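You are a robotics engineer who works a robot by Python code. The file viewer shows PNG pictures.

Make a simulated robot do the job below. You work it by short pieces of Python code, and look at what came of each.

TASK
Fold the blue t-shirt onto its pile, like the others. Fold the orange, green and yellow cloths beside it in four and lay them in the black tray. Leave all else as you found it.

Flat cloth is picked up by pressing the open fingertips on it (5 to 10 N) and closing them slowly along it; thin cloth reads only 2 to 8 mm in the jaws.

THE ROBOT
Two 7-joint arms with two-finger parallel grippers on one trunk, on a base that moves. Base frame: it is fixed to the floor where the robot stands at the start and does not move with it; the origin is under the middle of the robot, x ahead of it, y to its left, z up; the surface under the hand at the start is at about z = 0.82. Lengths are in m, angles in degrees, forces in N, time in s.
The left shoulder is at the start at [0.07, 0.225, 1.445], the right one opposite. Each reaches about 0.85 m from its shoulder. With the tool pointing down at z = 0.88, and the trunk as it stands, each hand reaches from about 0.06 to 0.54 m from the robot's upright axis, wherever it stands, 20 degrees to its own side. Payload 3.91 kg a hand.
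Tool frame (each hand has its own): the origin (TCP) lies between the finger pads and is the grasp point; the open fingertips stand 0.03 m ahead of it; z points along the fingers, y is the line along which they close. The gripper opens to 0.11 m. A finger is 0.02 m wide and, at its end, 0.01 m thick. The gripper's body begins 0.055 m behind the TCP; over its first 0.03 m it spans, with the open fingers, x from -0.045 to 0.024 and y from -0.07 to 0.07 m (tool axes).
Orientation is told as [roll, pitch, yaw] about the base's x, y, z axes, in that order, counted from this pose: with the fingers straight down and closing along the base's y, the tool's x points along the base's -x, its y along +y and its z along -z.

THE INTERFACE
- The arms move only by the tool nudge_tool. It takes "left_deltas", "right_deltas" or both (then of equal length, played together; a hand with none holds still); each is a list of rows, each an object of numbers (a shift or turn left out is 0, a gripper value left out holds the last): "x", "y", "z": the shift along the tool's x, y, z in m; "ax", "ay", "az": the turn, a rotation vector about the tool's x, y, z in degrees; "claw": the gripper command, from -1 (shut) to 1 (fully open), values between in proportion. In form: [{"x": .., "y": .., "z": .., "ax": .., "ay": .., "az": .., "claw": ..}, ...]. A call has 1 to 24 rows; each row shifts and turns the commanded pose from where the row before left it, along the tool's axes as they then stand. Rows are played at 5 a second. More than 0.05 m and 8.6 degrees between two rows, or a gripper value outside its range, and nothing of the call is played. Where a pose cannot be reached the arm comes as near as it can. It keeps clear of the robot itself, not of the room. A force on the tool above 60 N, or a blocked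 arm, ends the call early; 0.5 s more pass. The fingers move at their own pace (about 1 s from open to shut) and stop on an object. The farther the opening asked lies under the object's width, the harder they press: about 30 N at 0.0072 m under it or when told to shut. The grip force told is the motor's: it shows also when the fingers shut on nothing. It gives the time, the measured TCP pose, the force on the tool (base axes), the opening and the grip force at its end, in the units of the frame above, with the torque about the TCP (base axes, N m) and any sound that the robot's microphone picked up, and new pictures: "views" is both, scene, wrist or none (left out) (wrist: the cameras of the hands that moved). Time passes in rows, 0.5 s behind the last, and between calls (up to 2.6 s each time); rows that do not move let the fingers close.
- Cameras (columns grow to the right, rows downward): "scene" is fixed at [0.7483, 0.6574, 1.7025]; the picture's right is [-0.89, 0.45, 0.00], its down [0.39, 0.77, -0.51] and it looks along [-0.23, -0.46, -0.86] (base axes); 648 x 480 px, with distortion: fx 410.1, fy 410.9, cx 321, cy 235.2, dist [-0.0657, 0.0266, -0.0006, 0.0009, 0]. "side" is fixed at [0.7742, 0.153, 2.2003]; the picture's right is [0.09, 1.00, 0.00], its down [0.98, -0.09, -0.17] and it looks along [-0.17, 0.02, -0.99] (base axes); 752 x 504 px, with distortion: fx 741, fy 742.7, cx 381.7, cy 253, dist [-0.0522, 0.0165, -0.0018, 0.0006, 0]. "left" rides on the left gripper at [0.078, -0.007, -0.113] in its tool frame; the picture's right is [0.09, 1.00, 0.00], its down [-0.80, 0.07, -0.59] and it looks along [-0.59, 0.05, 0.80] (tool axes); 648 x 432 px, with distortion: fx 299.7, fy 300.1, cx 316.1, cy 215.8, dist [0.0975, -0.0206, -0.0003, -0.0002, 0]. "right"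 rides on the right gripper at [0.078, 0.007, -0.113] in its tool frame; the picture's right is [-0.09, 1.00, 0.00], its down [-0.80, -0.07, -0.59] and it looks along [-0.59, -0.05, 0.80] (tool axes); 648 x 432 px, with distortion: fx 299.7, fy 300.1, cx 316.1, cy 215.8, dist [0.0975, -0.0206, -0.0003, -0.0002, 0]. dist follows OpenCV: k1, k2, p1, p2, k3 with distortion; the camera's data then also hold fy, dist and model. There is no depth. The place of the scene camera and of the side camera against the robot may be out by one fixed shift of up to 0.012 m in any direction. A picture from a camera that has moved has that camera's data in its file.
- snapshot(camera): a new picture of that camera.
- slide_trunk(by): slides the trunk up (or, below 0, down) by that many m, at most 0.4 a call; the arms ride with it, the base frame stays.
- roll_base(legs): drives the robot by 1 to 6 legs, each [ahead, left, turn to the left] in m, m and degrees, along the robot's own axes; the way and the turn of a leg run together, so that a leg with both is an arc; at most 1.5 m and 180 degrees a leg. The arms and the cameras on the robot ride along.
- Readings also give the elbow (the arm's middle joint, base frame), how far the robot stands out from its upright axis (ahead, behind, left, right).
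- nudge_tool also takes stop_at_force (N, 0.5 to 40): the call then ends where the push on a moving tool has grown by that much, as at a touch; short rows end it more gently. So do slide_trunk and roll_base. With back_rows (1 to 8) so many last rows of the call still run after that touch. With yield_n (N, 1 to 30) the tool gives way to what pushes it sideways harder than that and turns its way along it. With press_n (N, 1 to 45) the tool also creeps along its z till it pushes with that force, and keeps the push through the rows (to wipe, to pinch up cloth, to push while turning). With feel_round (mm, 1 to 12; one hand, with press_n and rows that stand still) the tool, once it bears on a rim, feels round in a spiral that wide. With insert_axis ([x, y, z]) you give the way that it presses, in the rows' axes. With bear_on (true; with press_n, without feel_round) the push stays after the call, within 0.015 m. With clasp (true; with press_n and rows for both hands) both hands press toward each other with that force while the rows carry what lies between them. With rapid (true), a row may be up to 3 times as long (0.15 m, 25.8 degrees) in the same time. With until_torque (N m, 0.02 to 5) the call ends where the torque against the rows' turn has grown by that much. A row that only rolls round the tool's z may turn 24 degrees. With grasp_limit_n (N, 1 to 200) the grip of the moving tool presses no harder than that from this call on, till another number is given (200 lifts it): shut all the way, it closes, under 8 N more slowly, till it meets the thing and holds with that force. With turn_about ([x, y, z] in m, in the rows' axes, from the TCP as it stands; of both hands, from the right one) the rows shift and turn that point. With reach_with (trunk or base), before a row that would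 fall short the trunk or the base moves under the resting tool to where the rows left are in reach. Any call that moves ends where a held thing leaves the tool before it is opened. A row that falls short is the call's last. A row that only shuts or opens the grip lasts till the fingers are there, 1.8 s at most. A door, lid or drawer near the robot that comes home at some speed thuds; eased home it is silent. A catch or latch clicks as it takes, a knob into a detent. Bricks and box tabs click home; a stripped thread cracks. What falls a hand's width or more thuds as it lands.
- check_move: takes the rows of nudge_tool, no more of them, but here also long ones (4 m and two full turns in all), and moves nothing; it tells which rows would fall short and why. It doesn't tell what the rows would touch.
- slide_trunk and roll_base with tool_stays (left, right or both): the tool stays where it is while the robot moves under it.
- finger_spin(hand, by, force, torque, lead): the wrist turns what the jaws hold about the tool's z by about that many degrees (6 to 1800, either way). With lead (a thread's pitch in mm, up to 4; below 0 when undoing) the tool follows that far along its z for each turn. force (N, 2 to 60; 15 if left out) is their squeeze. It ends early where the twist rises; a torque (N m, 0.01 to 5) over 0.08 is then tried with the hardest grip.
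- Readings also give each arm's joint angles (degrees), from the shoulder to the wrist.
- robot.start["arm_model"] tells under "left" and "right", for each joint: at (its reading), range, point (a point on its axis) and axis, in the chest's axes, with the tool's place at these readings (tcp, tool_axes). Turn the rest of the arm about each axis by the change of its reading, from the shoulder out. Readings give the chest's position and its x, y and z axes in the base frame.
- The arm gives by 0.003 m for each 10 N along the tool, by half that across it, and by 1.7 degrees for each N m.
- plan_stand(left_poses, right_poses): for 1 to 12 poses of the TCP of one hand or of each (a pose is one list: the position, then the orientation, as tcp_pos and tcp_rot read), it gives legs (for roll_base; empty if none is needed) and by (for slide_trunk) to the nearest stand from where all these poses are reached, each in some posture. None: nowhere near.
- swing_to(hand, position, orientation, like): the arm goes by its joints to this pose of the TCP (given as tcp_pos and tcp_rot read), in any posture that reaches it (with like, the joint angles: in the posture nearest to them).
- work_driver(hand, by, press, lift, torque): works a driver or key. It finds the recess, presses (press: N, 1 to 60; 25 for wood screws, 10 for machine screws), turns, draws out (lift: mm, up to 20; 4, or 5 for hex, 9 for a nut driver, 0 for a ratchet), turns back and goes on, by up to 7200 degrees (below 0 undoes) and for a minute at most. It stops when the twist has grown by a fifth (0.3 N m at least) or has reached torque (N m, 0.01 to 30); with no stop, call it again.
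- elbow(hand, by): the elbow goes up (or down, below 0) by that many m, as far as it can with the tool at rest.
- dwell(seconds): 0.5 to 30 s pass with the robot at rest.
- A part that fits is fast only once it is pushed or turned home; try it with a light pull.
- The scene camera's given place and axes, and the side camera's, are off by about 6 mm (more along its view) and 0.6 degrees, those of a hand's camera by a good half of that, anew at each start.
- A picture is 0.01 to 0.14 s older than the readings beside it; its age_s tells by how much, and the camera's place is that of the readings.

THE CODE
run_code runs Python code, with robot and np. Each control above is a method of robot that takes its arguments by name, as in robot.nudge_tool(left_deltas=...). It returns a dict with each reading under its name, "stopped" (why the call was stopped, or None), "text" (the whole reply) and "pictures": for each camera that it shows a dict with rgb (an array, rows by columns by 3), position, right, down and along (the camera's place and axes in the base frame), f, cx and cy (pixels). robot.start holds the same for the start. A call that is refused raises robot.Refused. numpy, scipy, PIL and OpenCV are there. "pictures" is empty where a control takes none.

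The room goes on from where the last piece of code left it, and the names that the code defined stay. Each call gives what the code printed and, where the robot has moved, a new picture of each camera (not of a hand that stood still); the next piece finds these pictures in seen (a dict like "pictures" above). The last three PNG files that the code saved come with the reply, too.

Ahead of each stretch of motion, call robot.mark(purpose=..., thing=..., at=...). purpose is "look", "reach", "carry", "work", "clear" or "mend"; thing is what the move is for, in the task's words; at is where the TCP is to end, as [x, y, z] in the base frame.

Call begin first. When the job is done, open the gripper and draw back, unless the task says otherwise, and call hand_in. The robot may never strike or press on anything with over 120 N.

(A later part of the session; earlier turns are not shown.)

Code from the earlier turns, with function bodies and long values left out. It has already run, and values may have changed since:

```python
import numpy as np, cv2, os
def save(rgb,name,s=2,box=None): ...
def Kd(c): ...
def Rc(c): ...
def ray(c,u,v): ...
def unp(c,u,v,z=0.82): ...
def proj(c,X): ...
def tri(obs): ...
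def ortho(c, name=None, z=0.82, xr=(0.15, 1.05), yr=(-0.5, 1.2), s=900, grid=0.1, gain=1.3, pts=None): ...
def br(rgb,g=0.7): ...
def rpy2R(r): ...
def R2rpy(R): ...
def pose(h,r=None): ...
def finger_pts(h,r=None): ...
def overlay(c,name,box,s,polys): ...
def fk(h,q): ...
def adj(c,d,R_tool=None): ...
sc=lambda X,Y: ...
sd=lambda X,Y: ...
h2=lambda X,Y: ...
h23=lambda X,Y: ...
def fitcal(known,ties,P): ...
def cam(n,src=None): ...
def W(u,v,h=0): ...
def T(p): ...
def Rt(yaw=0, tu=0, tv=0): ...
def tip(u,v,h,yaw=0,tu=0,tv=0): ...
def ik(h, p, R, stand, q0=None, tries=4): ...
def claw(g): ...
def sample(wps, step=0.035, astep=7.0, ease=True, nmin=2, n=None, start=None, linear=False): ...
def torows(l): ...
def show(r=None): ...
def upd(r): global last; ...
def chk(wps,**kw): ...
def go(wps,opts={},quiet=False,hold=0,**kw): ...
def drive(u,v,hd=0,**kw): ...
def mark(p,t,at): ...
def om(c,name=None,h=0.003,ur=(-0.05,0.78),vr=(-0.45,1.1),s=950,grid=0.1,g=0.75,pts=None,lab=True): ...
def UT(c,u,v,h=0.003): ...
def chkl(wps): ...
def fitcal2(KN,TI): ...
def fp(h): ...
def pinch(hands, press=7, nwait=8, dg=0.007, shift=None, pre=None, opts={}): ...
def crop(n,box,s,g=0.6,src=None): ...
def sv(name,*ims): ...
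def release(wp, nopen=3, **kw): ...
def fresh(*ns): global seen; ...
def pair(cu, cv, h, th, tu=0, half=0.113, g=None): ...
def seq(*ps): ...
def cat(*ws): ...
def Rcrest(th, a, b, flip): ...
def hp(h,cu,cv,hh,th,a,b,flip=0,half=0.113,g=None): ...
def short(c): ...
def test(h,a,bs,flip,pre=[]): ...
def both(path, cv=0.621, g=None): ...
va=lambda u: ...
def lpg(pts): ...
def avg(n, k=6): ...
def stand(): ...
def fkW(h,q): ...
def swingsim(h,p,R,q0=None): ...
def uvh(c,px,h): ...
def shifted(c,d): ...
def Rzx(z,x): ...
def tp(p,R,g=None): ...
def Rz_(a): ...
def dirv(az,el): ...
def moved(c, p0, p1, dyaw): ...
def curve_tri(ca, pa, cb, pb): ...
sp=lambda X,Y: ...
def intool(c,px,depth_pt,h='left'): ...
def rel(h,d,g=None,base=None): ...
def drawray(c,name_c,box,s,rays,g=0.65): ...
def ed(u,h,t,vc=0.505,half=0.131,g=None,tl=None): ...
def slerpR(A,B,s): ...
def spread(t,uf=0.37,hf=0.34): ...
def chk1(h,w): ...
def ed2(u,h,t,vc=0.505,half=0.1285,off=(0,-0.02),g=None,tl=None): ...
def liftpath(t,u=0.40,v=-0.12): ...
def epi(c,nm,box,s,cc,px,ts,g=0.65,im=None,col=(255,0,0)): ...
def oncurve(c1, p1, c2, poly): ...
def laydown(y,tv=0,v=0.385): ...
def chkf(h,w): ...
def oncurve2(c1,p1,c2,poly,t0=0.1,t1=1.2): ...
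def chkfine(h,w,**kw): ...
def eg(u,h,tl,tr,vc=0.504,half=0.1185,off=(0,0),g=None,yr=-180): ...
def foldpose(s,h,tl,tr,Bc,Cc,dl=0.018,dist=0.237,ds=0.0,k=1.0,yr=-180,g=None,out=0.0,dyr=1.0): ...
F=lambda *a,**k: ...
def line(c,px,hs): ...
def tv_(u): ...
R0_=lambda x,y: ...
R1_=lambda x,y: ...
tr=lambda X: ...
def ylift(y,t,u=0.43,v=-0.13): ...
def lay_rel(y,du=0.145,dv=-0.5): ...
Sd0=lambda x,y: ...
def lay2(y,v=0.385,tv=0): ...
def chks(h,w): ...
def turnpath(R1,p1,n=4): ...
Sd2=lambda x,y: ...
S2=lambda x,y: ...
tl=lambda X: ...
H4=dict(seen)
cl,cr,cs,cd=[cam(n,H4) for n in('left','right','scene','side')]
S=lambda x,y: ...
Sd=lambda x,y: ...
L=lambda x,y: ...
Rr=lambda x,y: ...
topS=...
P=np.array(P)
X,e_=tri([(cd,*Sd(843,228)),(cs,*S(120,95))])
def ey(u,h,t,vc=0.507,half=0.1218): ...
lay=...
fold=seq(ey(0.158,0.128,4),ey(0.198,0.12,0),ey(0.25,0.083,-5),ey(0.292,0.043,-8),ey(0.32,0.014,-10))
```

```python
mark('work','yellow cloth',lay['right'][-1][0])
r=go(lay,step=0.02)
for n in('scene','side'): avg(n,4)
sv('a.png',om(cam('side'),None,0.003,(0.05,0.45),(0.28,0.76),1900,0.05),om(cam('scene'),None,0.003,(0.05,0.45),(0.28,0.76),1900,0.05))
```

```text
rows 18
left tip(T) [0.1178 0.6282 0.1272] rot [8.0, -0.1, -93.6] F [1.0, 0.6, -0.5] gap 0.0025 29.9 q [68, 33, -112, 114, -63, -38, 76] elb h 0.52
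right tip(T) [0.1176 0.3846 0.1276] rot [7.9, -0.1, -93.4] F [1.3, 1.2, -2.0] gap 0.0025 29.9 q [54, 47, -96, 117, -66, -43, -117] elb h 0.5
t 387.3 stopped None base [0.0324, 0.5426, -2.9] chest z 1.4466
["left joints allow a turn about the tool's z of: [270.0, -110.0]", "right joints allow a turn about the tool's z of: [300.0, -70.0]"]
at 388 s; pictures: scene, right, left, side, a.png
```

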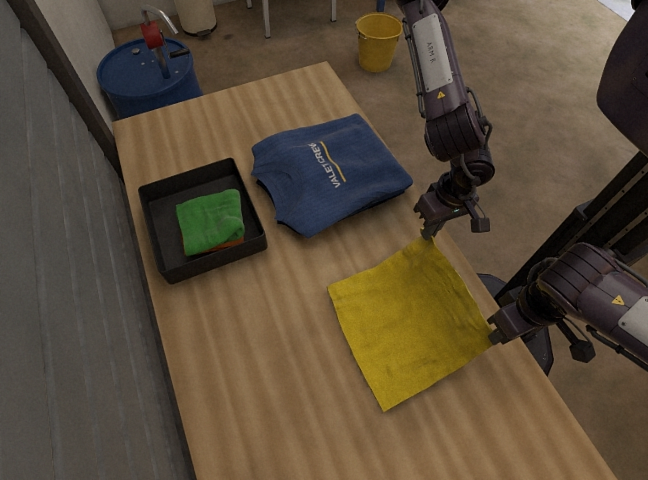

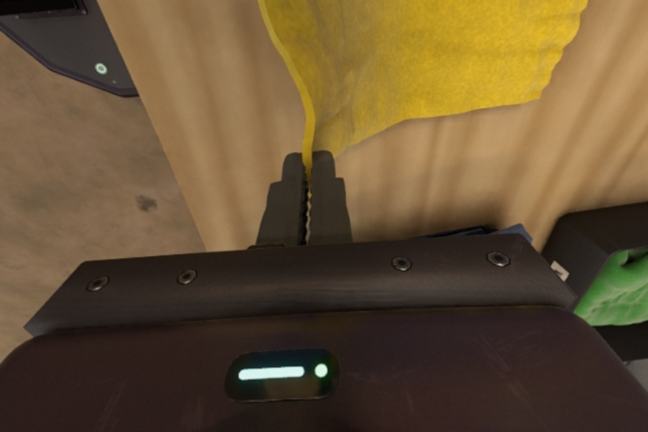

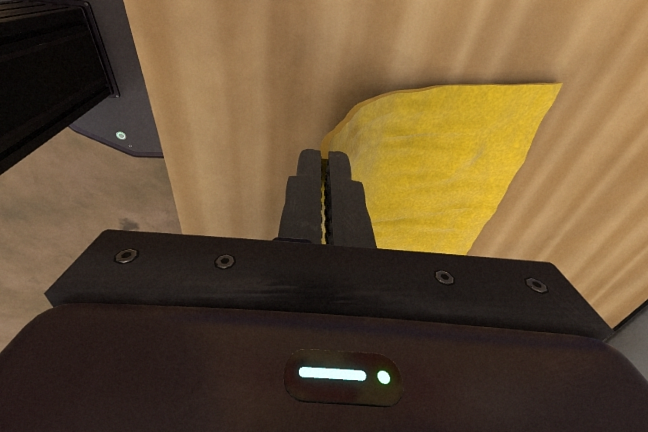

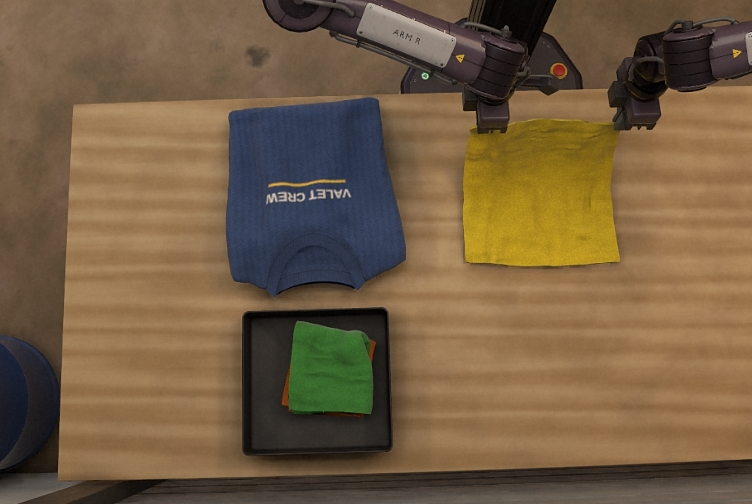

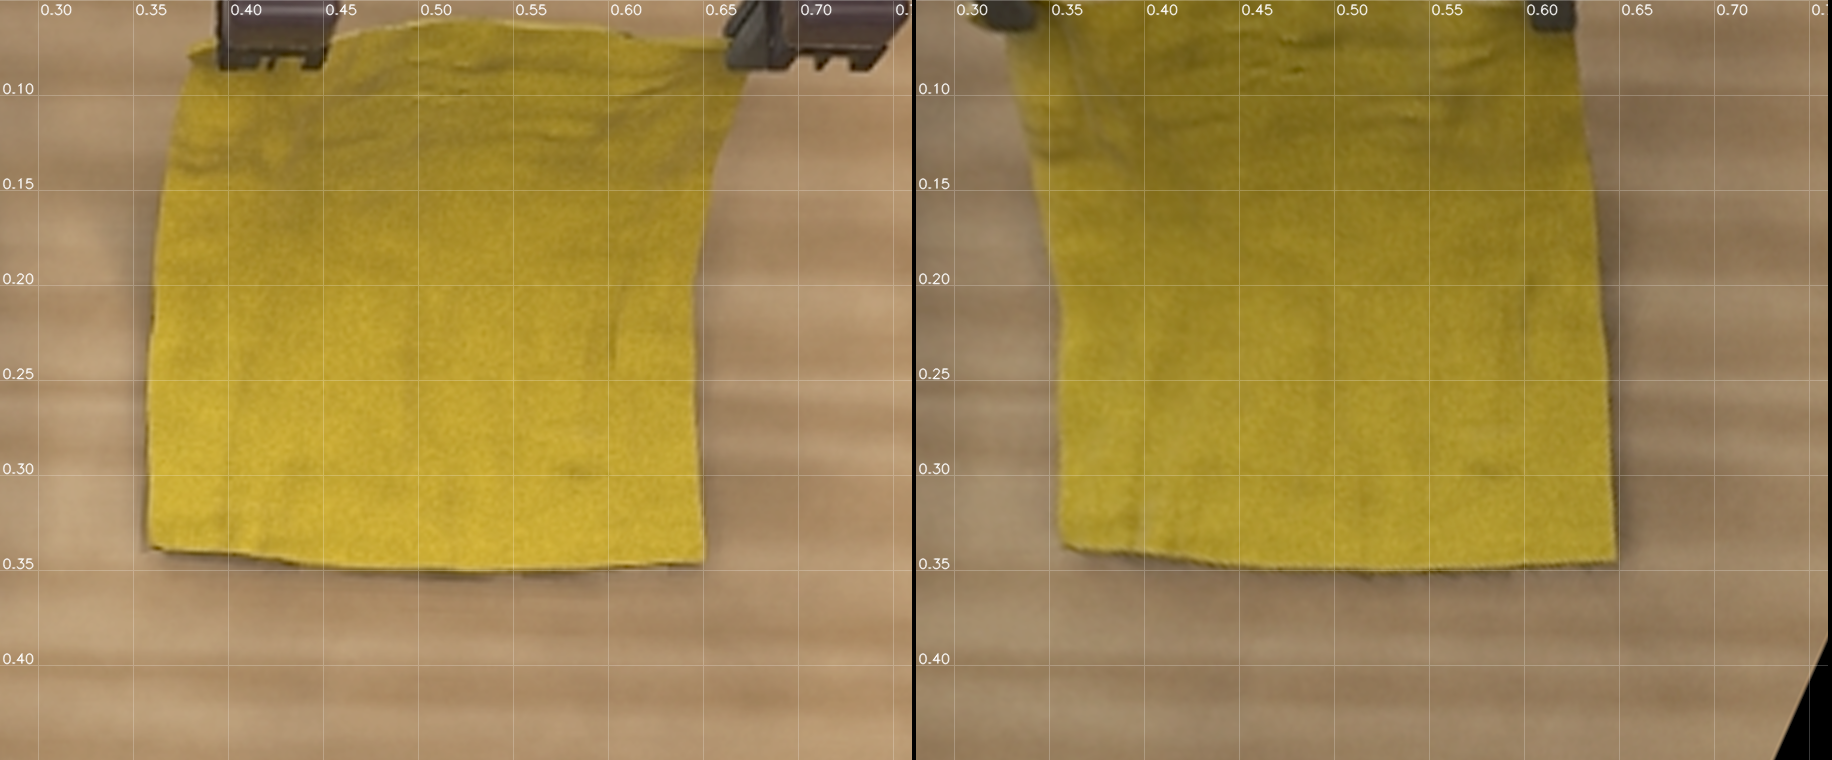

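```python
Bc=np.array([0.340,0.358]);Cc=np.array([0.347,0.650])
Fy=lambda s,h,t,**k:foldpose(s,h,t,t,Bc,Cc,yr=270,**k)
for tl_ in(-8,-4,0,4):
    fold=seq(Fy(0.182,0.129,5,dl=0.02,dist=0.246),Fy(0.142,0.122,2+tl_*0.2,dl=0.017,dist=0.248),Fy(0.088,0.086,tl_*0.5,dl=0.015,dist=0.249),Fy(0.042,0.044,tl_*0.8,dl=0.015,dist=0.25),Fy(0.012,0.013,tl_,dl=0.015,dist=0.25))
    print(tl_);r=chk(fold,step=0.02)
for h in fold: print(h,[T(p+R[:,2]*0.03).round(3).tolist() for p,R,g in fold[h]])
```

```text
-8
rows 15 left hand would fall short: row 14, 15 (row 14: joint 3 at its end (1 is at the shoulder); short by 0.004 m and 0.0 degrees; another posture of the arm reaches the last pose; with reach_with the robot looks for a place from which the rows are in reach)
-4
rows 15 every row is in reach
0
rows 15 every row is in reach
4
rows 15 every row is in reach
left [[0.165, 0.634, 0.129], [0.205, 0.636, 0.122], [0.259, 0.637, 0.086], [0.305, 0.636, 0.044], [0.335, 0.635, 0.013]]
right [[0.159, 0.388, 0.129], [0.199, 0.388, 0.122], [0.253, 0.388, 0.086], [0.299, 0.386, 0.044], [0.329, 0.385, 0.013]]
at 388 s; pictures: scene, side
```

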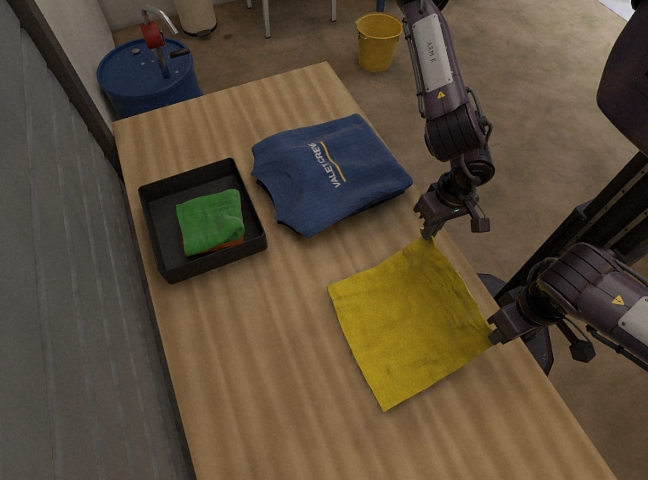

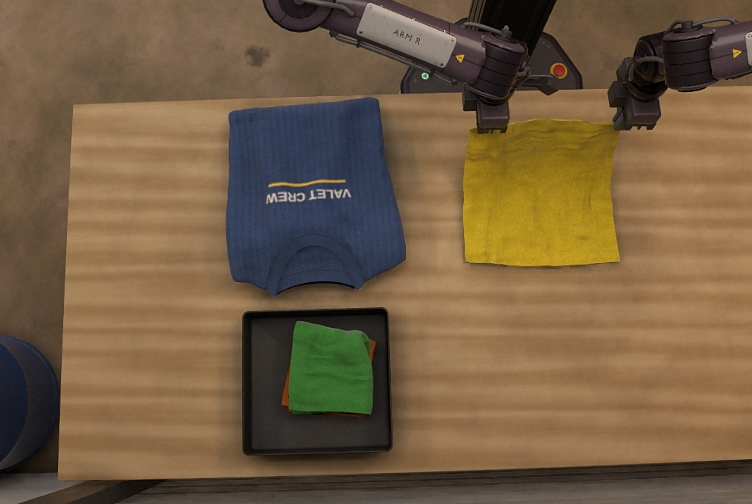

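```python
tl_=-3
fold=seq(Fy(0.182,0.129,5,dl=0.02,dist=0.246),Fy(0.142,0.122,2+tl_*0.2,dl=0.017,dist=0.248),Fy(0.088,0.086,tl_*0.5,dl=0.015,dist=0.249),Fy(0.042,0.044,tl_*0.8,dl=0.015,dist=0.25),Fy(0.012,0.014,tl_,dl=0.015,dist=0.25))
mark('work','yellow cloth',fold['right'][-1][0])
r=go(fold,step=0.02)
for n in('scene','side'): avg(n,4)
sv('a.png',om(cam('side'),None,0.006,(0.05,0.45),(0.28,0.76),1900,0.05),om(cam('scene'),None,0.006,(0.05,0.45),(0.28,0.76),1900,0.05))
```

```text
rows 15
left tip(T) [0.3381 0.6336 0.0122] rot [-3.2, 0.2, -95.1] F [-0.8, 1.0, 1.4] gap 0.0025 30.9 q [58, -11, -130, 10, -53, 24, 37] elb h 0.46
right tip(T) [0.3288 0.3861 0.0145] rot [-3.0, 0.1, -94.9] F [0.3, 1.3, -0.8] gap 0.0025 30.1 q [58, 8, -97, 31, -60, -6, -155] elb h 0.47
t 392.1 stopped None base [0.0324, 0.5425, -2.9] chest z 1.4471
["left joints allow a turn about the tool's z of: [230.0, -130.0]", "right joints allow a turn about the tool's z of: [360.0, -50.0]"]
at 392 s; pictures: scene, right, left, side, a.png
```

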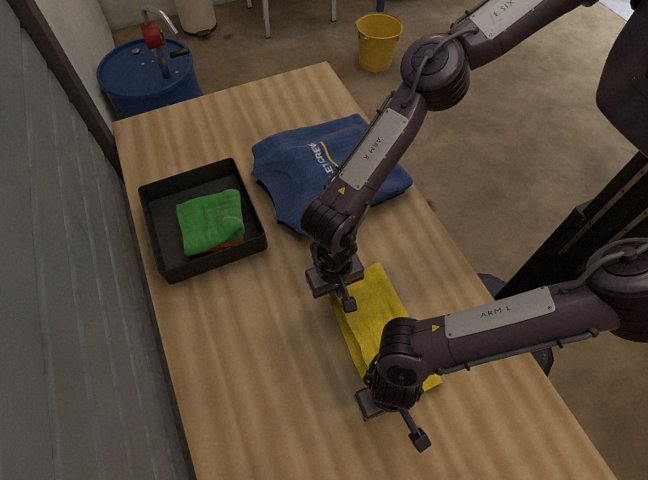

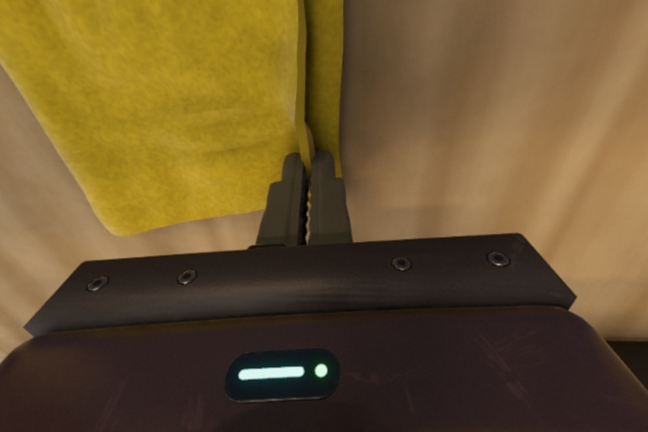

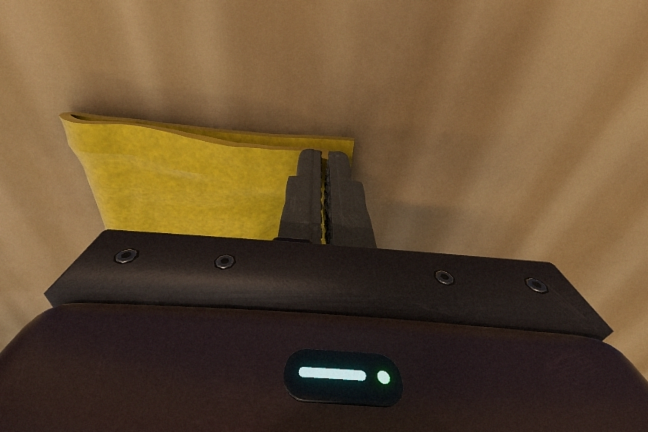

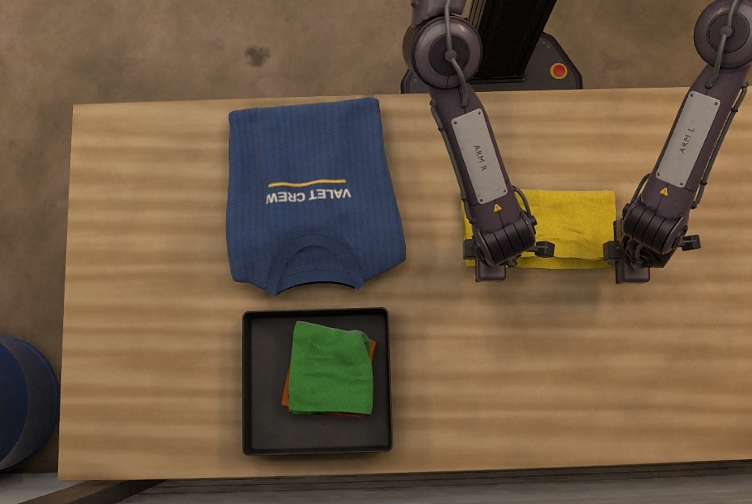

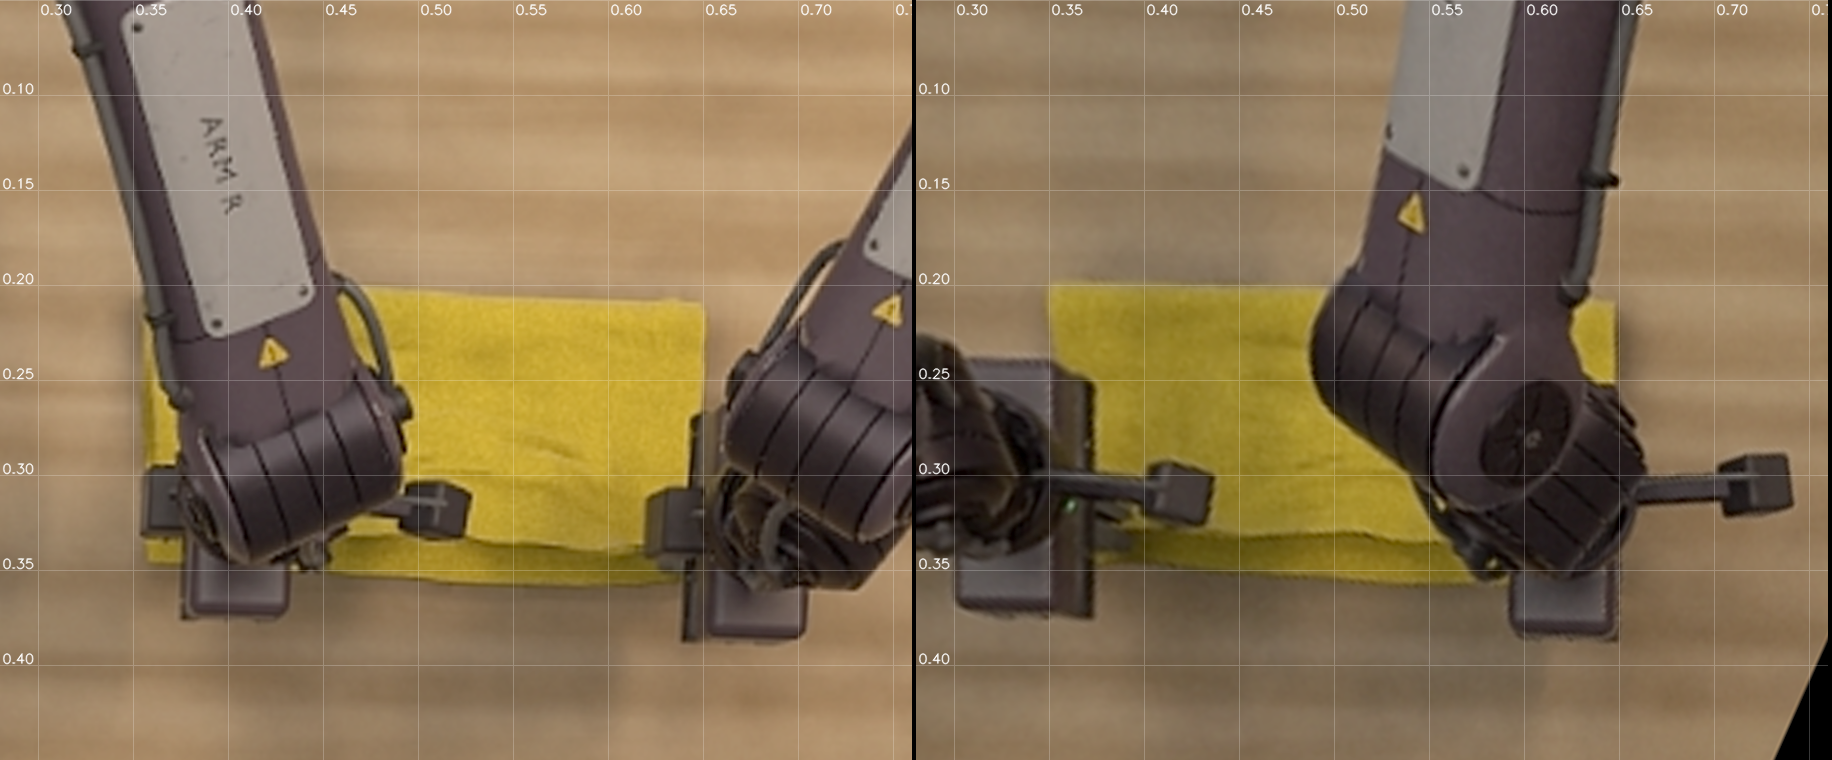

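```python
pl=T(pose('left')[0]+pose('left')[1][:,2]*0.03)[:2];pr=T(pose('right')[0]+pose('right')[1][:,2]*0.03)[:2]
a=-1.8;mid=np.array([0.280,0.503])
wp={'left':[tip(pl[0]+0.006,pl[1]+0.001,0.015,-91,2)+(0.03,),tip(pl[0]+0.008,pl[1]+0.02,0.017,-91,4)+(0.03,),tip(pl[0]+0.004,pl[1]+0.038,0.028,-82,4)+(0.03,),tip(0.315,0.635,0.075,-60,2)+(0.04,),tip(*mid,0.06,a,0)+(0.052,)],
    'right':[tip(pr[0]+0.007,pr[1],0.015,269,0)+(0.03,),tip(pr[0]+0.009,pr[1]-0.022,0.017,269,1)+(0.03,),tip(pr[0]+0.009,pr[1]-0.042,0.03,266,2)+(0.03,),tip(0.29,0.305,0.13,250,5)+(0.04,),tip(0.19,0.23,0.22,225,10)+(0.05,)]}
r=chk(wp,step=0.025,astep=7.5)
if 'every row' in r['text']:
    mark('clear','yellow cloth',wp['left'][-1][0])
    r=release(wp,nopen=3,step=0.025,astep=7.5)
    print([l for l in r['text'].split('\n') if 'reach' in l])
    for n in('scene','side'): avg(n,4)
    fresh('left')
    sv('a.png',om(cam('side'),None,0.006,(0.05,0.45),(0.28,0.76),1900,0.05),om(cam('scene'),None,0.006,(0.05,0.45),(0.28,0.76),1900,0.05))
    sv('b.png',om(cam('left'),None,0.006,(0.05,0.45),(0.28,0.76),1900,0.05))
```

```text
rows 17 every row is in reach
left tip(T) [0.2767 0.5042 0.062 ] rot [-0.2, 0.1, -5.7] F [0.0, 0.8, -0.4] gap 0.0515 0.0 q [51, -2, -75, 44, -67, -36, 120] elb h 0.44
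right tip(T) [0.1897 0.2283 0.2193] rot [7.0, 7.0, -138.3] F [0.7, 0.5, -1.5] gap 0.0487 0.1 q [59, 76, -80, 121, -68, -24, -95] elb h 0.58
t 397.2 stopped None base [0.0324, 0.5426, -2.9] chest z 1.4473
[]
at 397 s; pictures: scene, right, left, side, a.png, b.png
```

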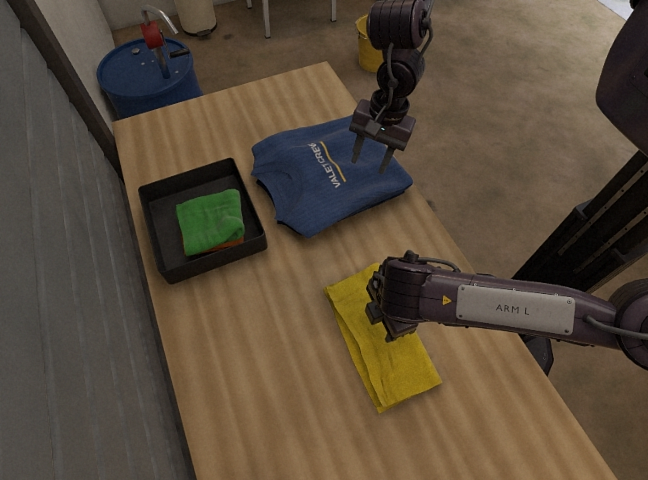

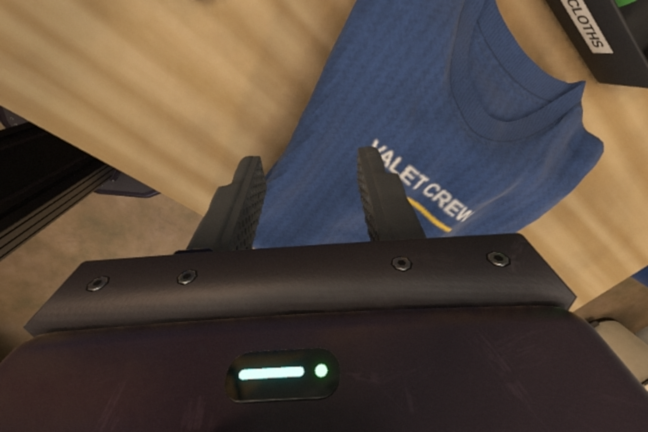

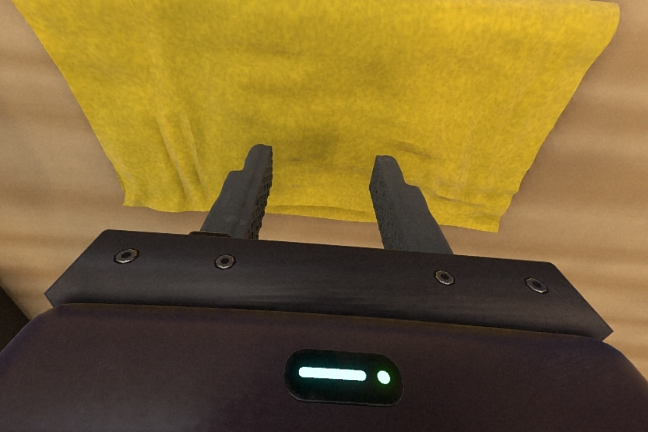

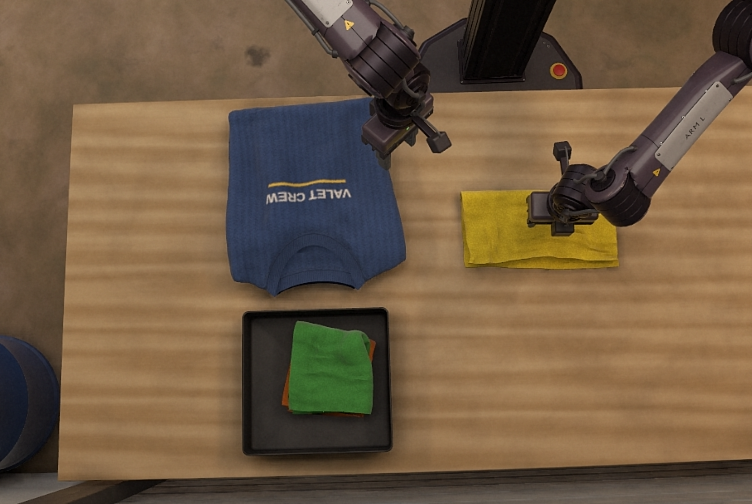

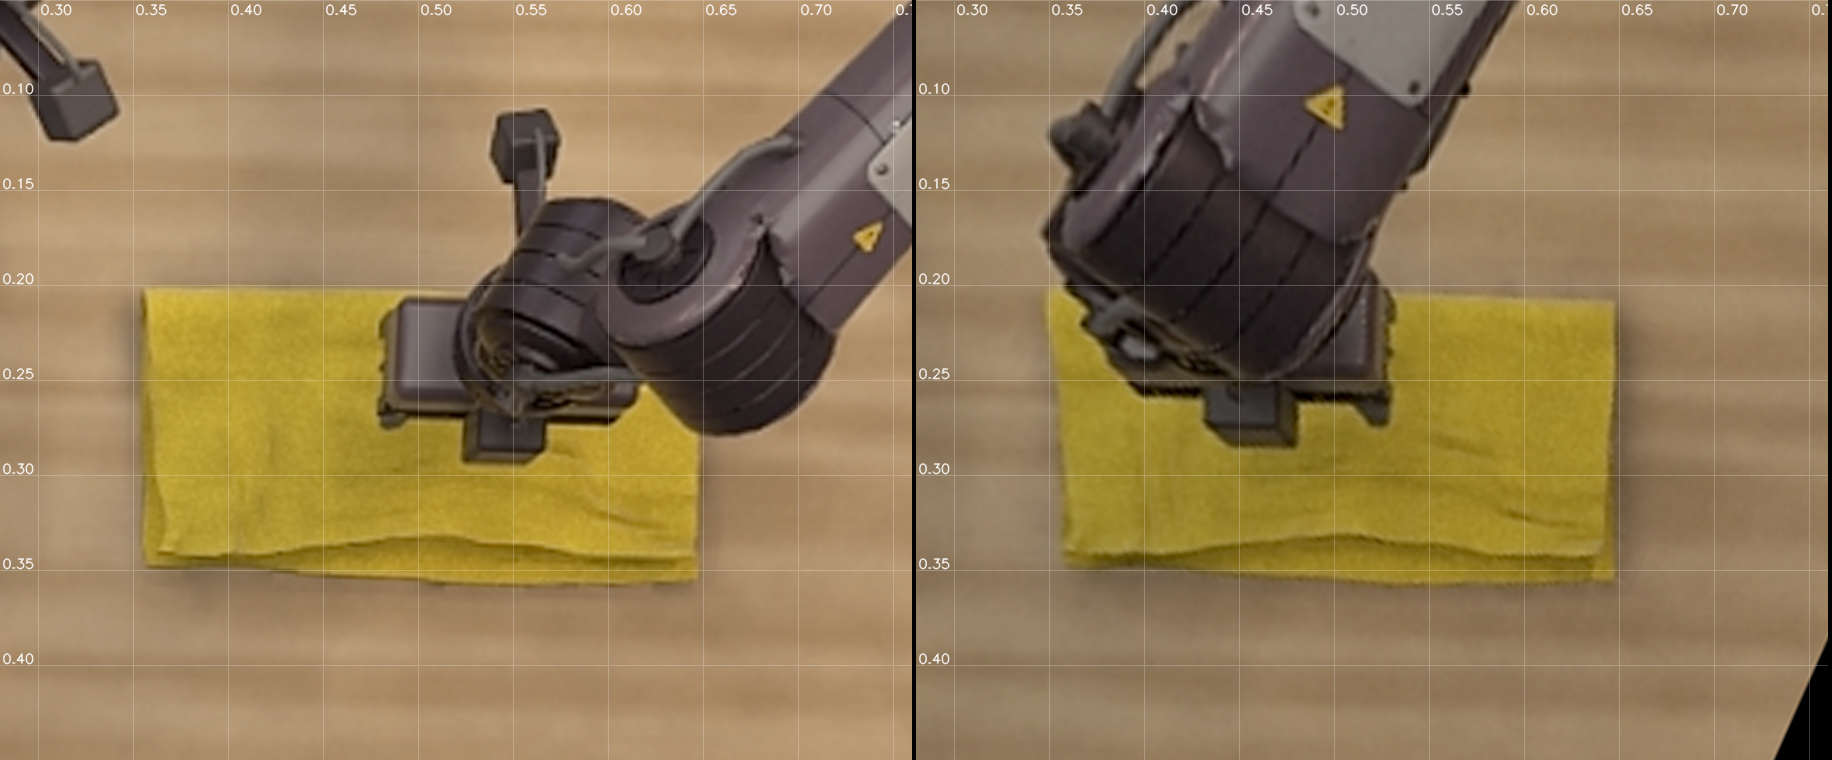

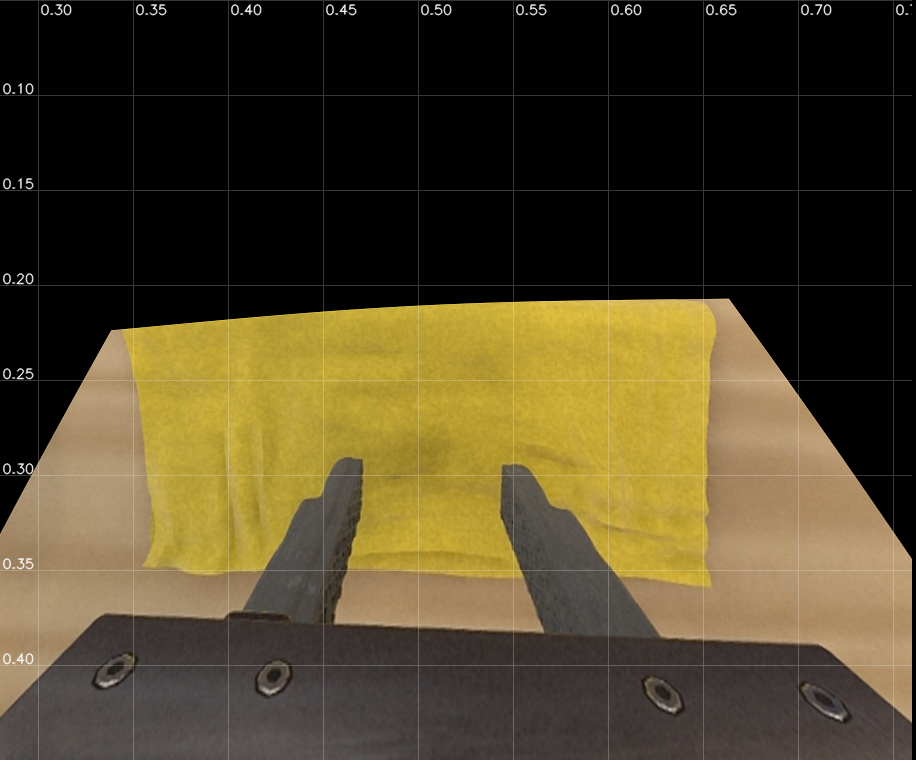

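```python
for n in('scene','side'): avg(n,10)
K=dict(seen);cs,cd=cam('scene'),cam('side')
sv('a.png',crop('scene',(165,178,255,265),10),crop('side',(272,312,385,425),8))
for hh in(0.03,0.05):
    pass
sv('b.png',om(cd,None,0.04,(0.41,0.69),(-0.07,0.22),3000,0.05),om(cs,None,0.04,(0.41,0.69),(-0.07,0.22),3000,0.05))
```

```text
at 397 s; pictures: a.png, b.png
```

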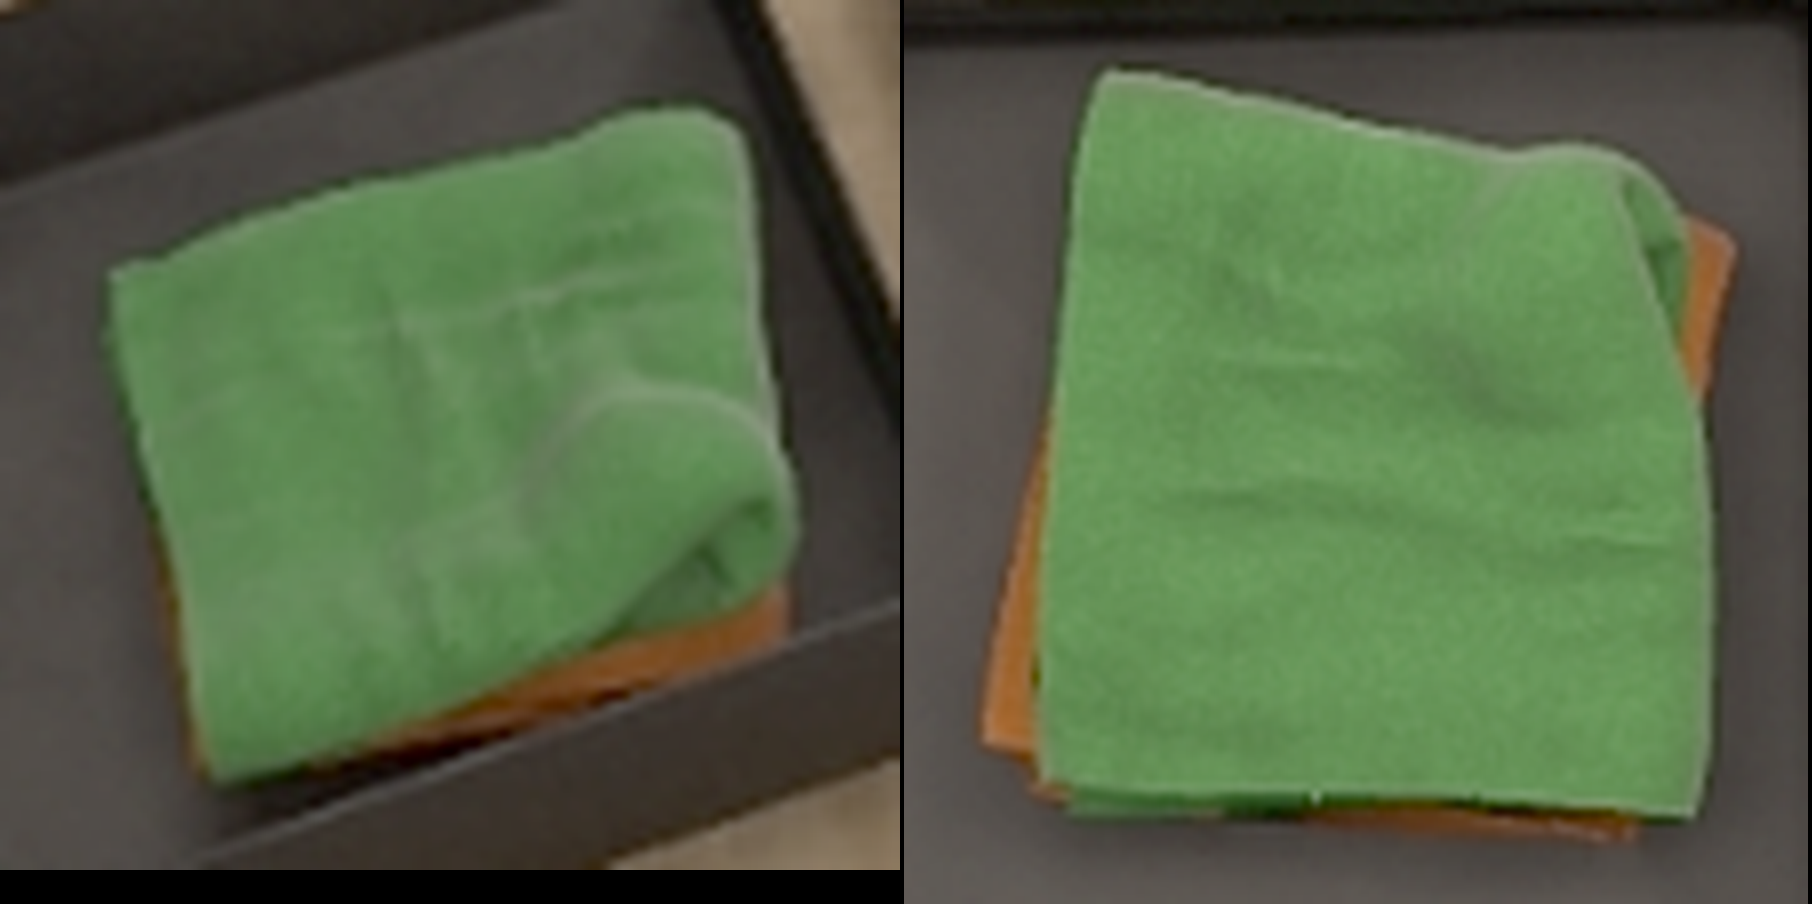

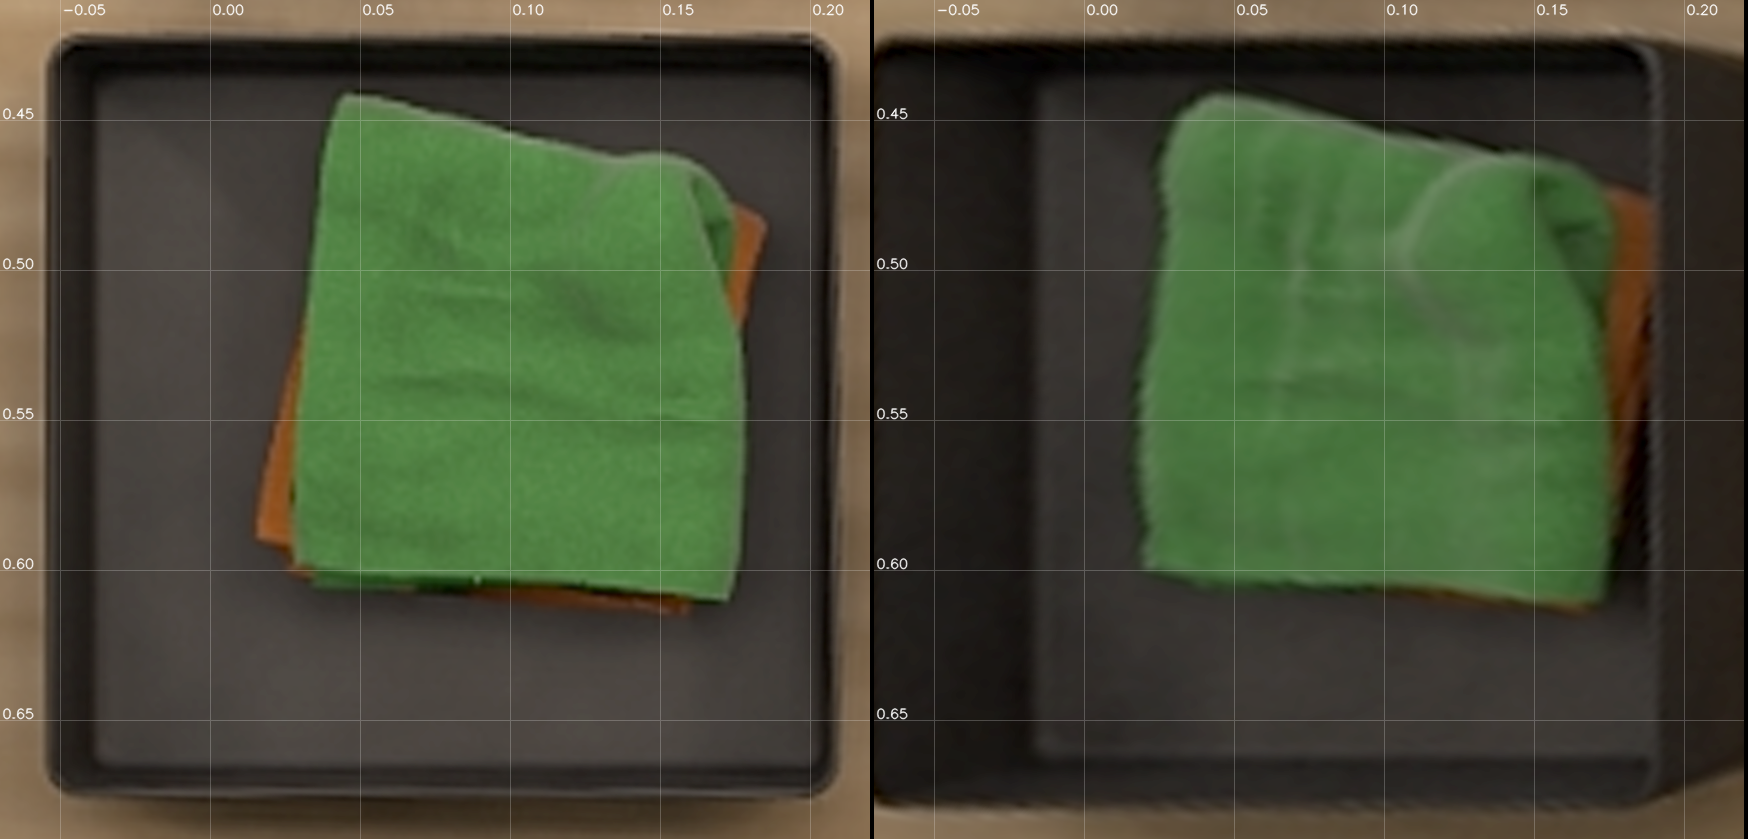

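```python
S=lambda x,y:(165+x/10-0.5,178+y/10-0.5);Sd=lambda x,y:(272+(x-904)/8-0.5,312+y/8-0.5)
for nm,(p,q) in dict(farR=((112,272),(1042,775)),farL=((222,772),(1695,812)),nearR=((700,112),(1108,72)),kink=((755,492),(1625,175)),orange_farL=((200,768),(1632,838))).items():
    X,e_=tri([(cs,*S(*p)),(cd,*Sd(*q))]);print(nm,T(X).round(4),np.round(e_,4))
mid=np.array([0.277,0.5015]);a=-1.5
mark('reach','yellow cloth',tip(*mid,0.006,a)[0])
r=go({'left':[tp((*mid,0.02),Rt(a,0),0.052)]},step=0.02,quiet=True)
r=pinch(['left'],press=8,nwait=8)
fresh('left','side')
sv('a.png',crop('left',(0,0,648,300),1.6),om(cam('side'),None,0.006,(0.15,0.40),(0.32,0.70),1900,0.05))
```

```text
farR [0.5968 0.0298 0.0514] [0.0006 0.0006]
farL [0.6081 0.1725 0.0435] [0.0006 0.0006]
nearR [0.4465 0.0471 0.0582] [0.0034 0.0034]
kink [0.4706 0.1613 0.0611] [0.0011 0.0011]
orange_farL [0.6144 0.1581 0.0261] [0.0001 0.0001]
left tip(T) [0.2785 0.5006 0.0073] rot [0.1, -0.4, -5.1] F [-0.5, 0.5, 8.9] gap 0.0062 24.4 q [49, -11, -77, 23, -55, -32, 107] elb h 0.44
right tip(T) [0.1887 0.2292 0.2197] rot [7.0, 7.0, -138.2] F [0.6, 0.8, -1.5] gap 0.0487 0.1 q [59, 76, -80, 121, -68, -24, -95] elb h 0.58
t 403.9 stopped None base [0.0324, 0.5426, -2.9] chest z 1.4473
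["left joints allow a turn about the tool's z of: [330.0, -110.0]"]
at 404 s; pictures: scene, left, side, a.png
```

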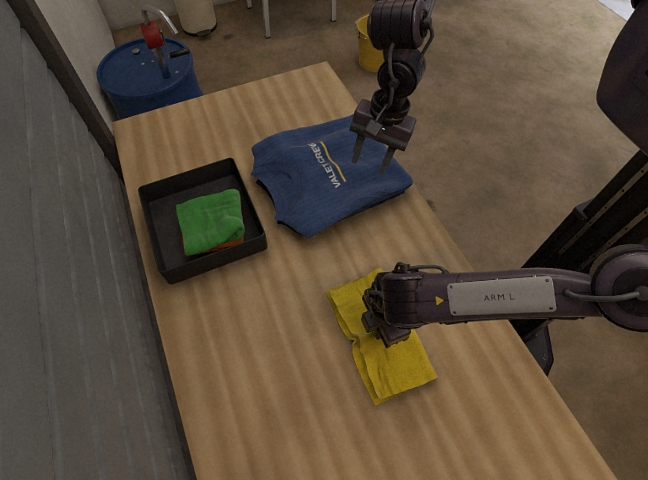

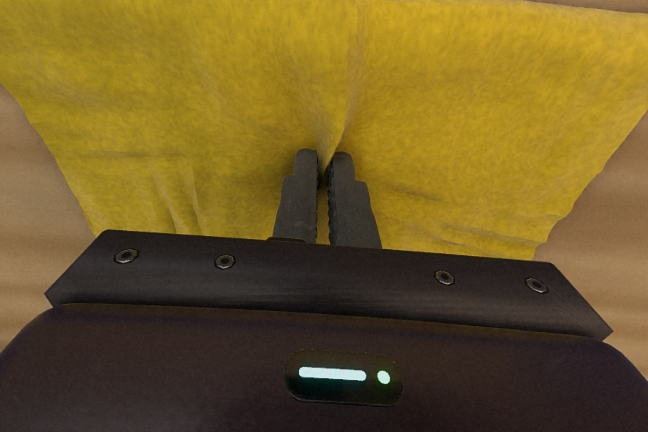

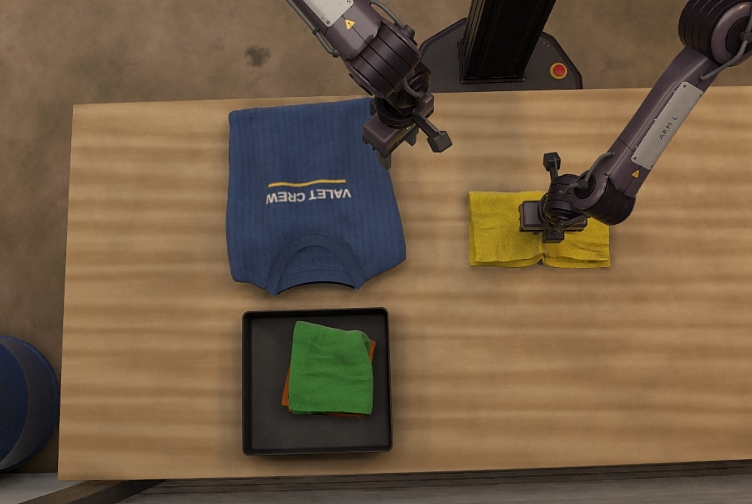

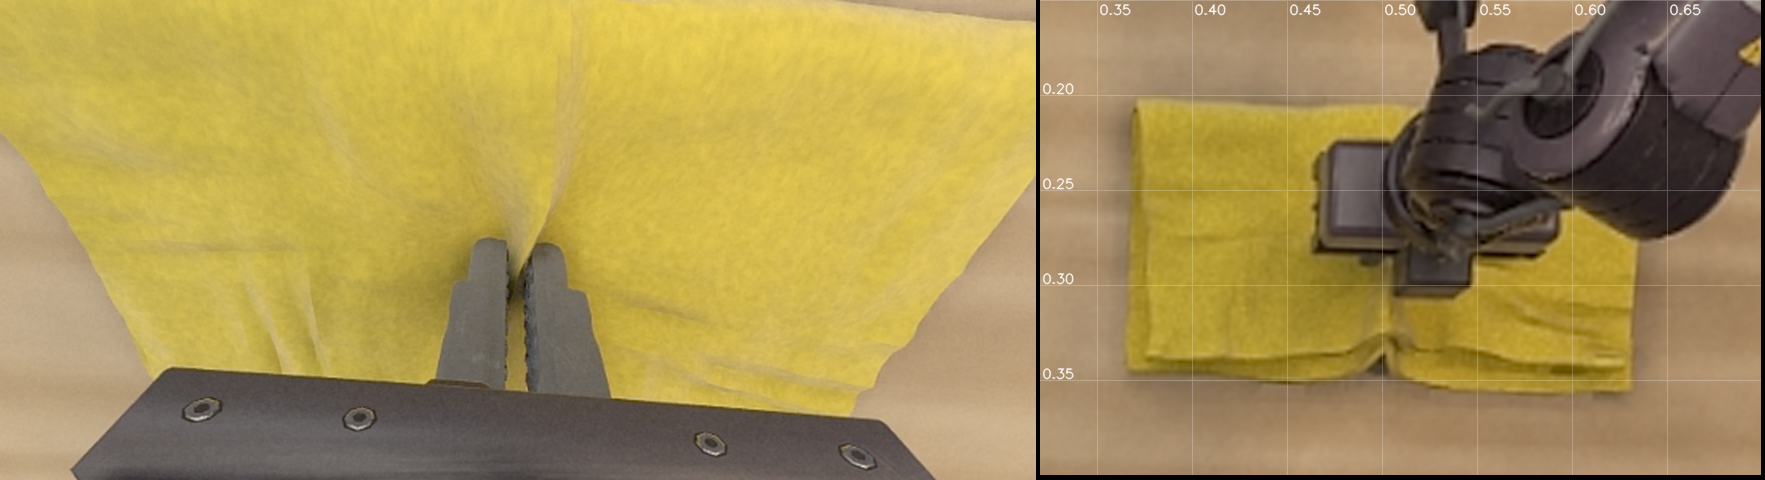

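```python
p0=T(pose('left')[0]+pose('left')[1][:,2]*0.03)
wp={'left':[tip(p0[0],p0[1],0.06,a),tip(p0[0]+0.003,p0[1]+0.003,0.148,a),tip(0.34,0.555,0.225,-46,4),tip(0.44,0.62,0.26,-96,12)]}
r=chk(wp,step=0.022,astep=6.5)
if 'every row' in r['text']:
    mark('carry','yellow cloth',wp['left'][-1][0])
    r=go(wp,step=0.022,astep=6.5)
```

```text
rows 23 every row is in reach
rows 23
left tip(T) [0.4391 0.6208 0.256 ] rot [11.9, 0.9, -99.2] F [-0.1, 0.0, -0.9] gap 0.0045 19.1 q [89, 12, -107, 58, -66, 0, 41] elb h 0.62
right tip(T) [0.1895 0.2294 0.2194] rot [7.0, 7.0, -138.2] F [0.9, 0.7, -2.5] gap 0.0487 0.0 q [59, 76, -80, 121, -68, -24, -95] elb h 0.58
t 409.6 stopped None base [0.0324, 0.5426, -2.9] chest z 1.4473
["left joints allow a turn about the tool's z of: [240.0, -150.0]"]
at 410 s; pictures: scene, left, side
```

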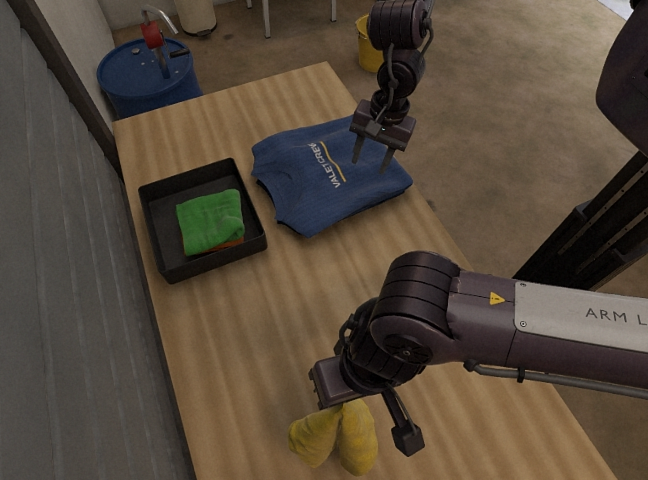

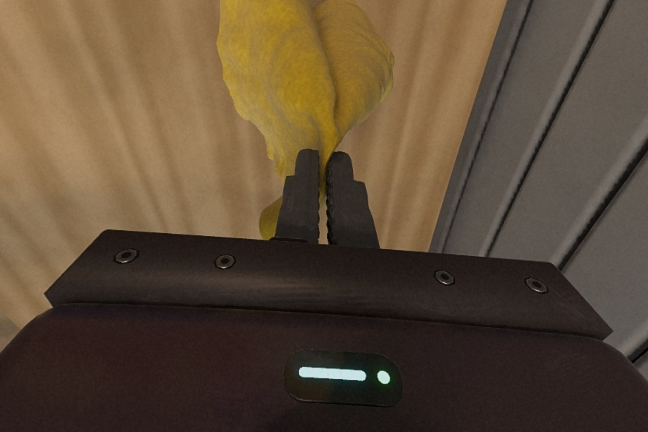

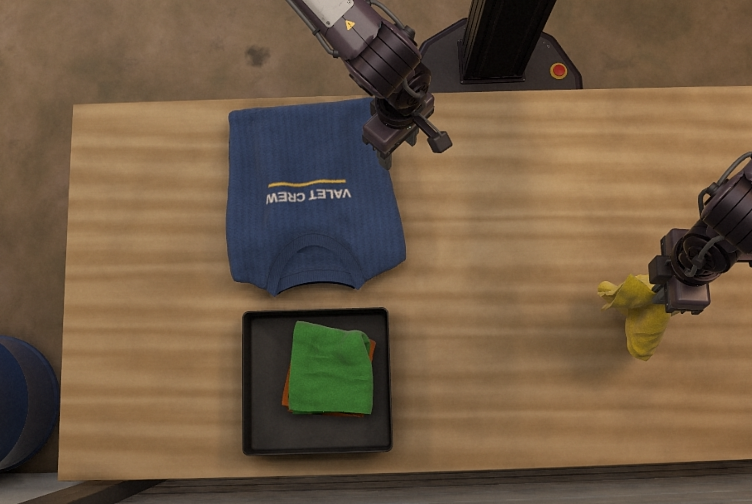

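```python
for n in('scene','side','left','right'): avg(n,6)
J0=dict(seen);J0tip=T(pose('left')[0]+pose('left')[1][:,2]*0.03)
sv('a.png',crop('scene',(270,360,420,480),6.5),crop('side',(585,250,715,375),7))
sv('b.png',crop('left',(190,0,430,260),3.6),crop('right',(0,0,400,260),2.4))
```

```text
at 412 s; pictures: a.png, b.png
```

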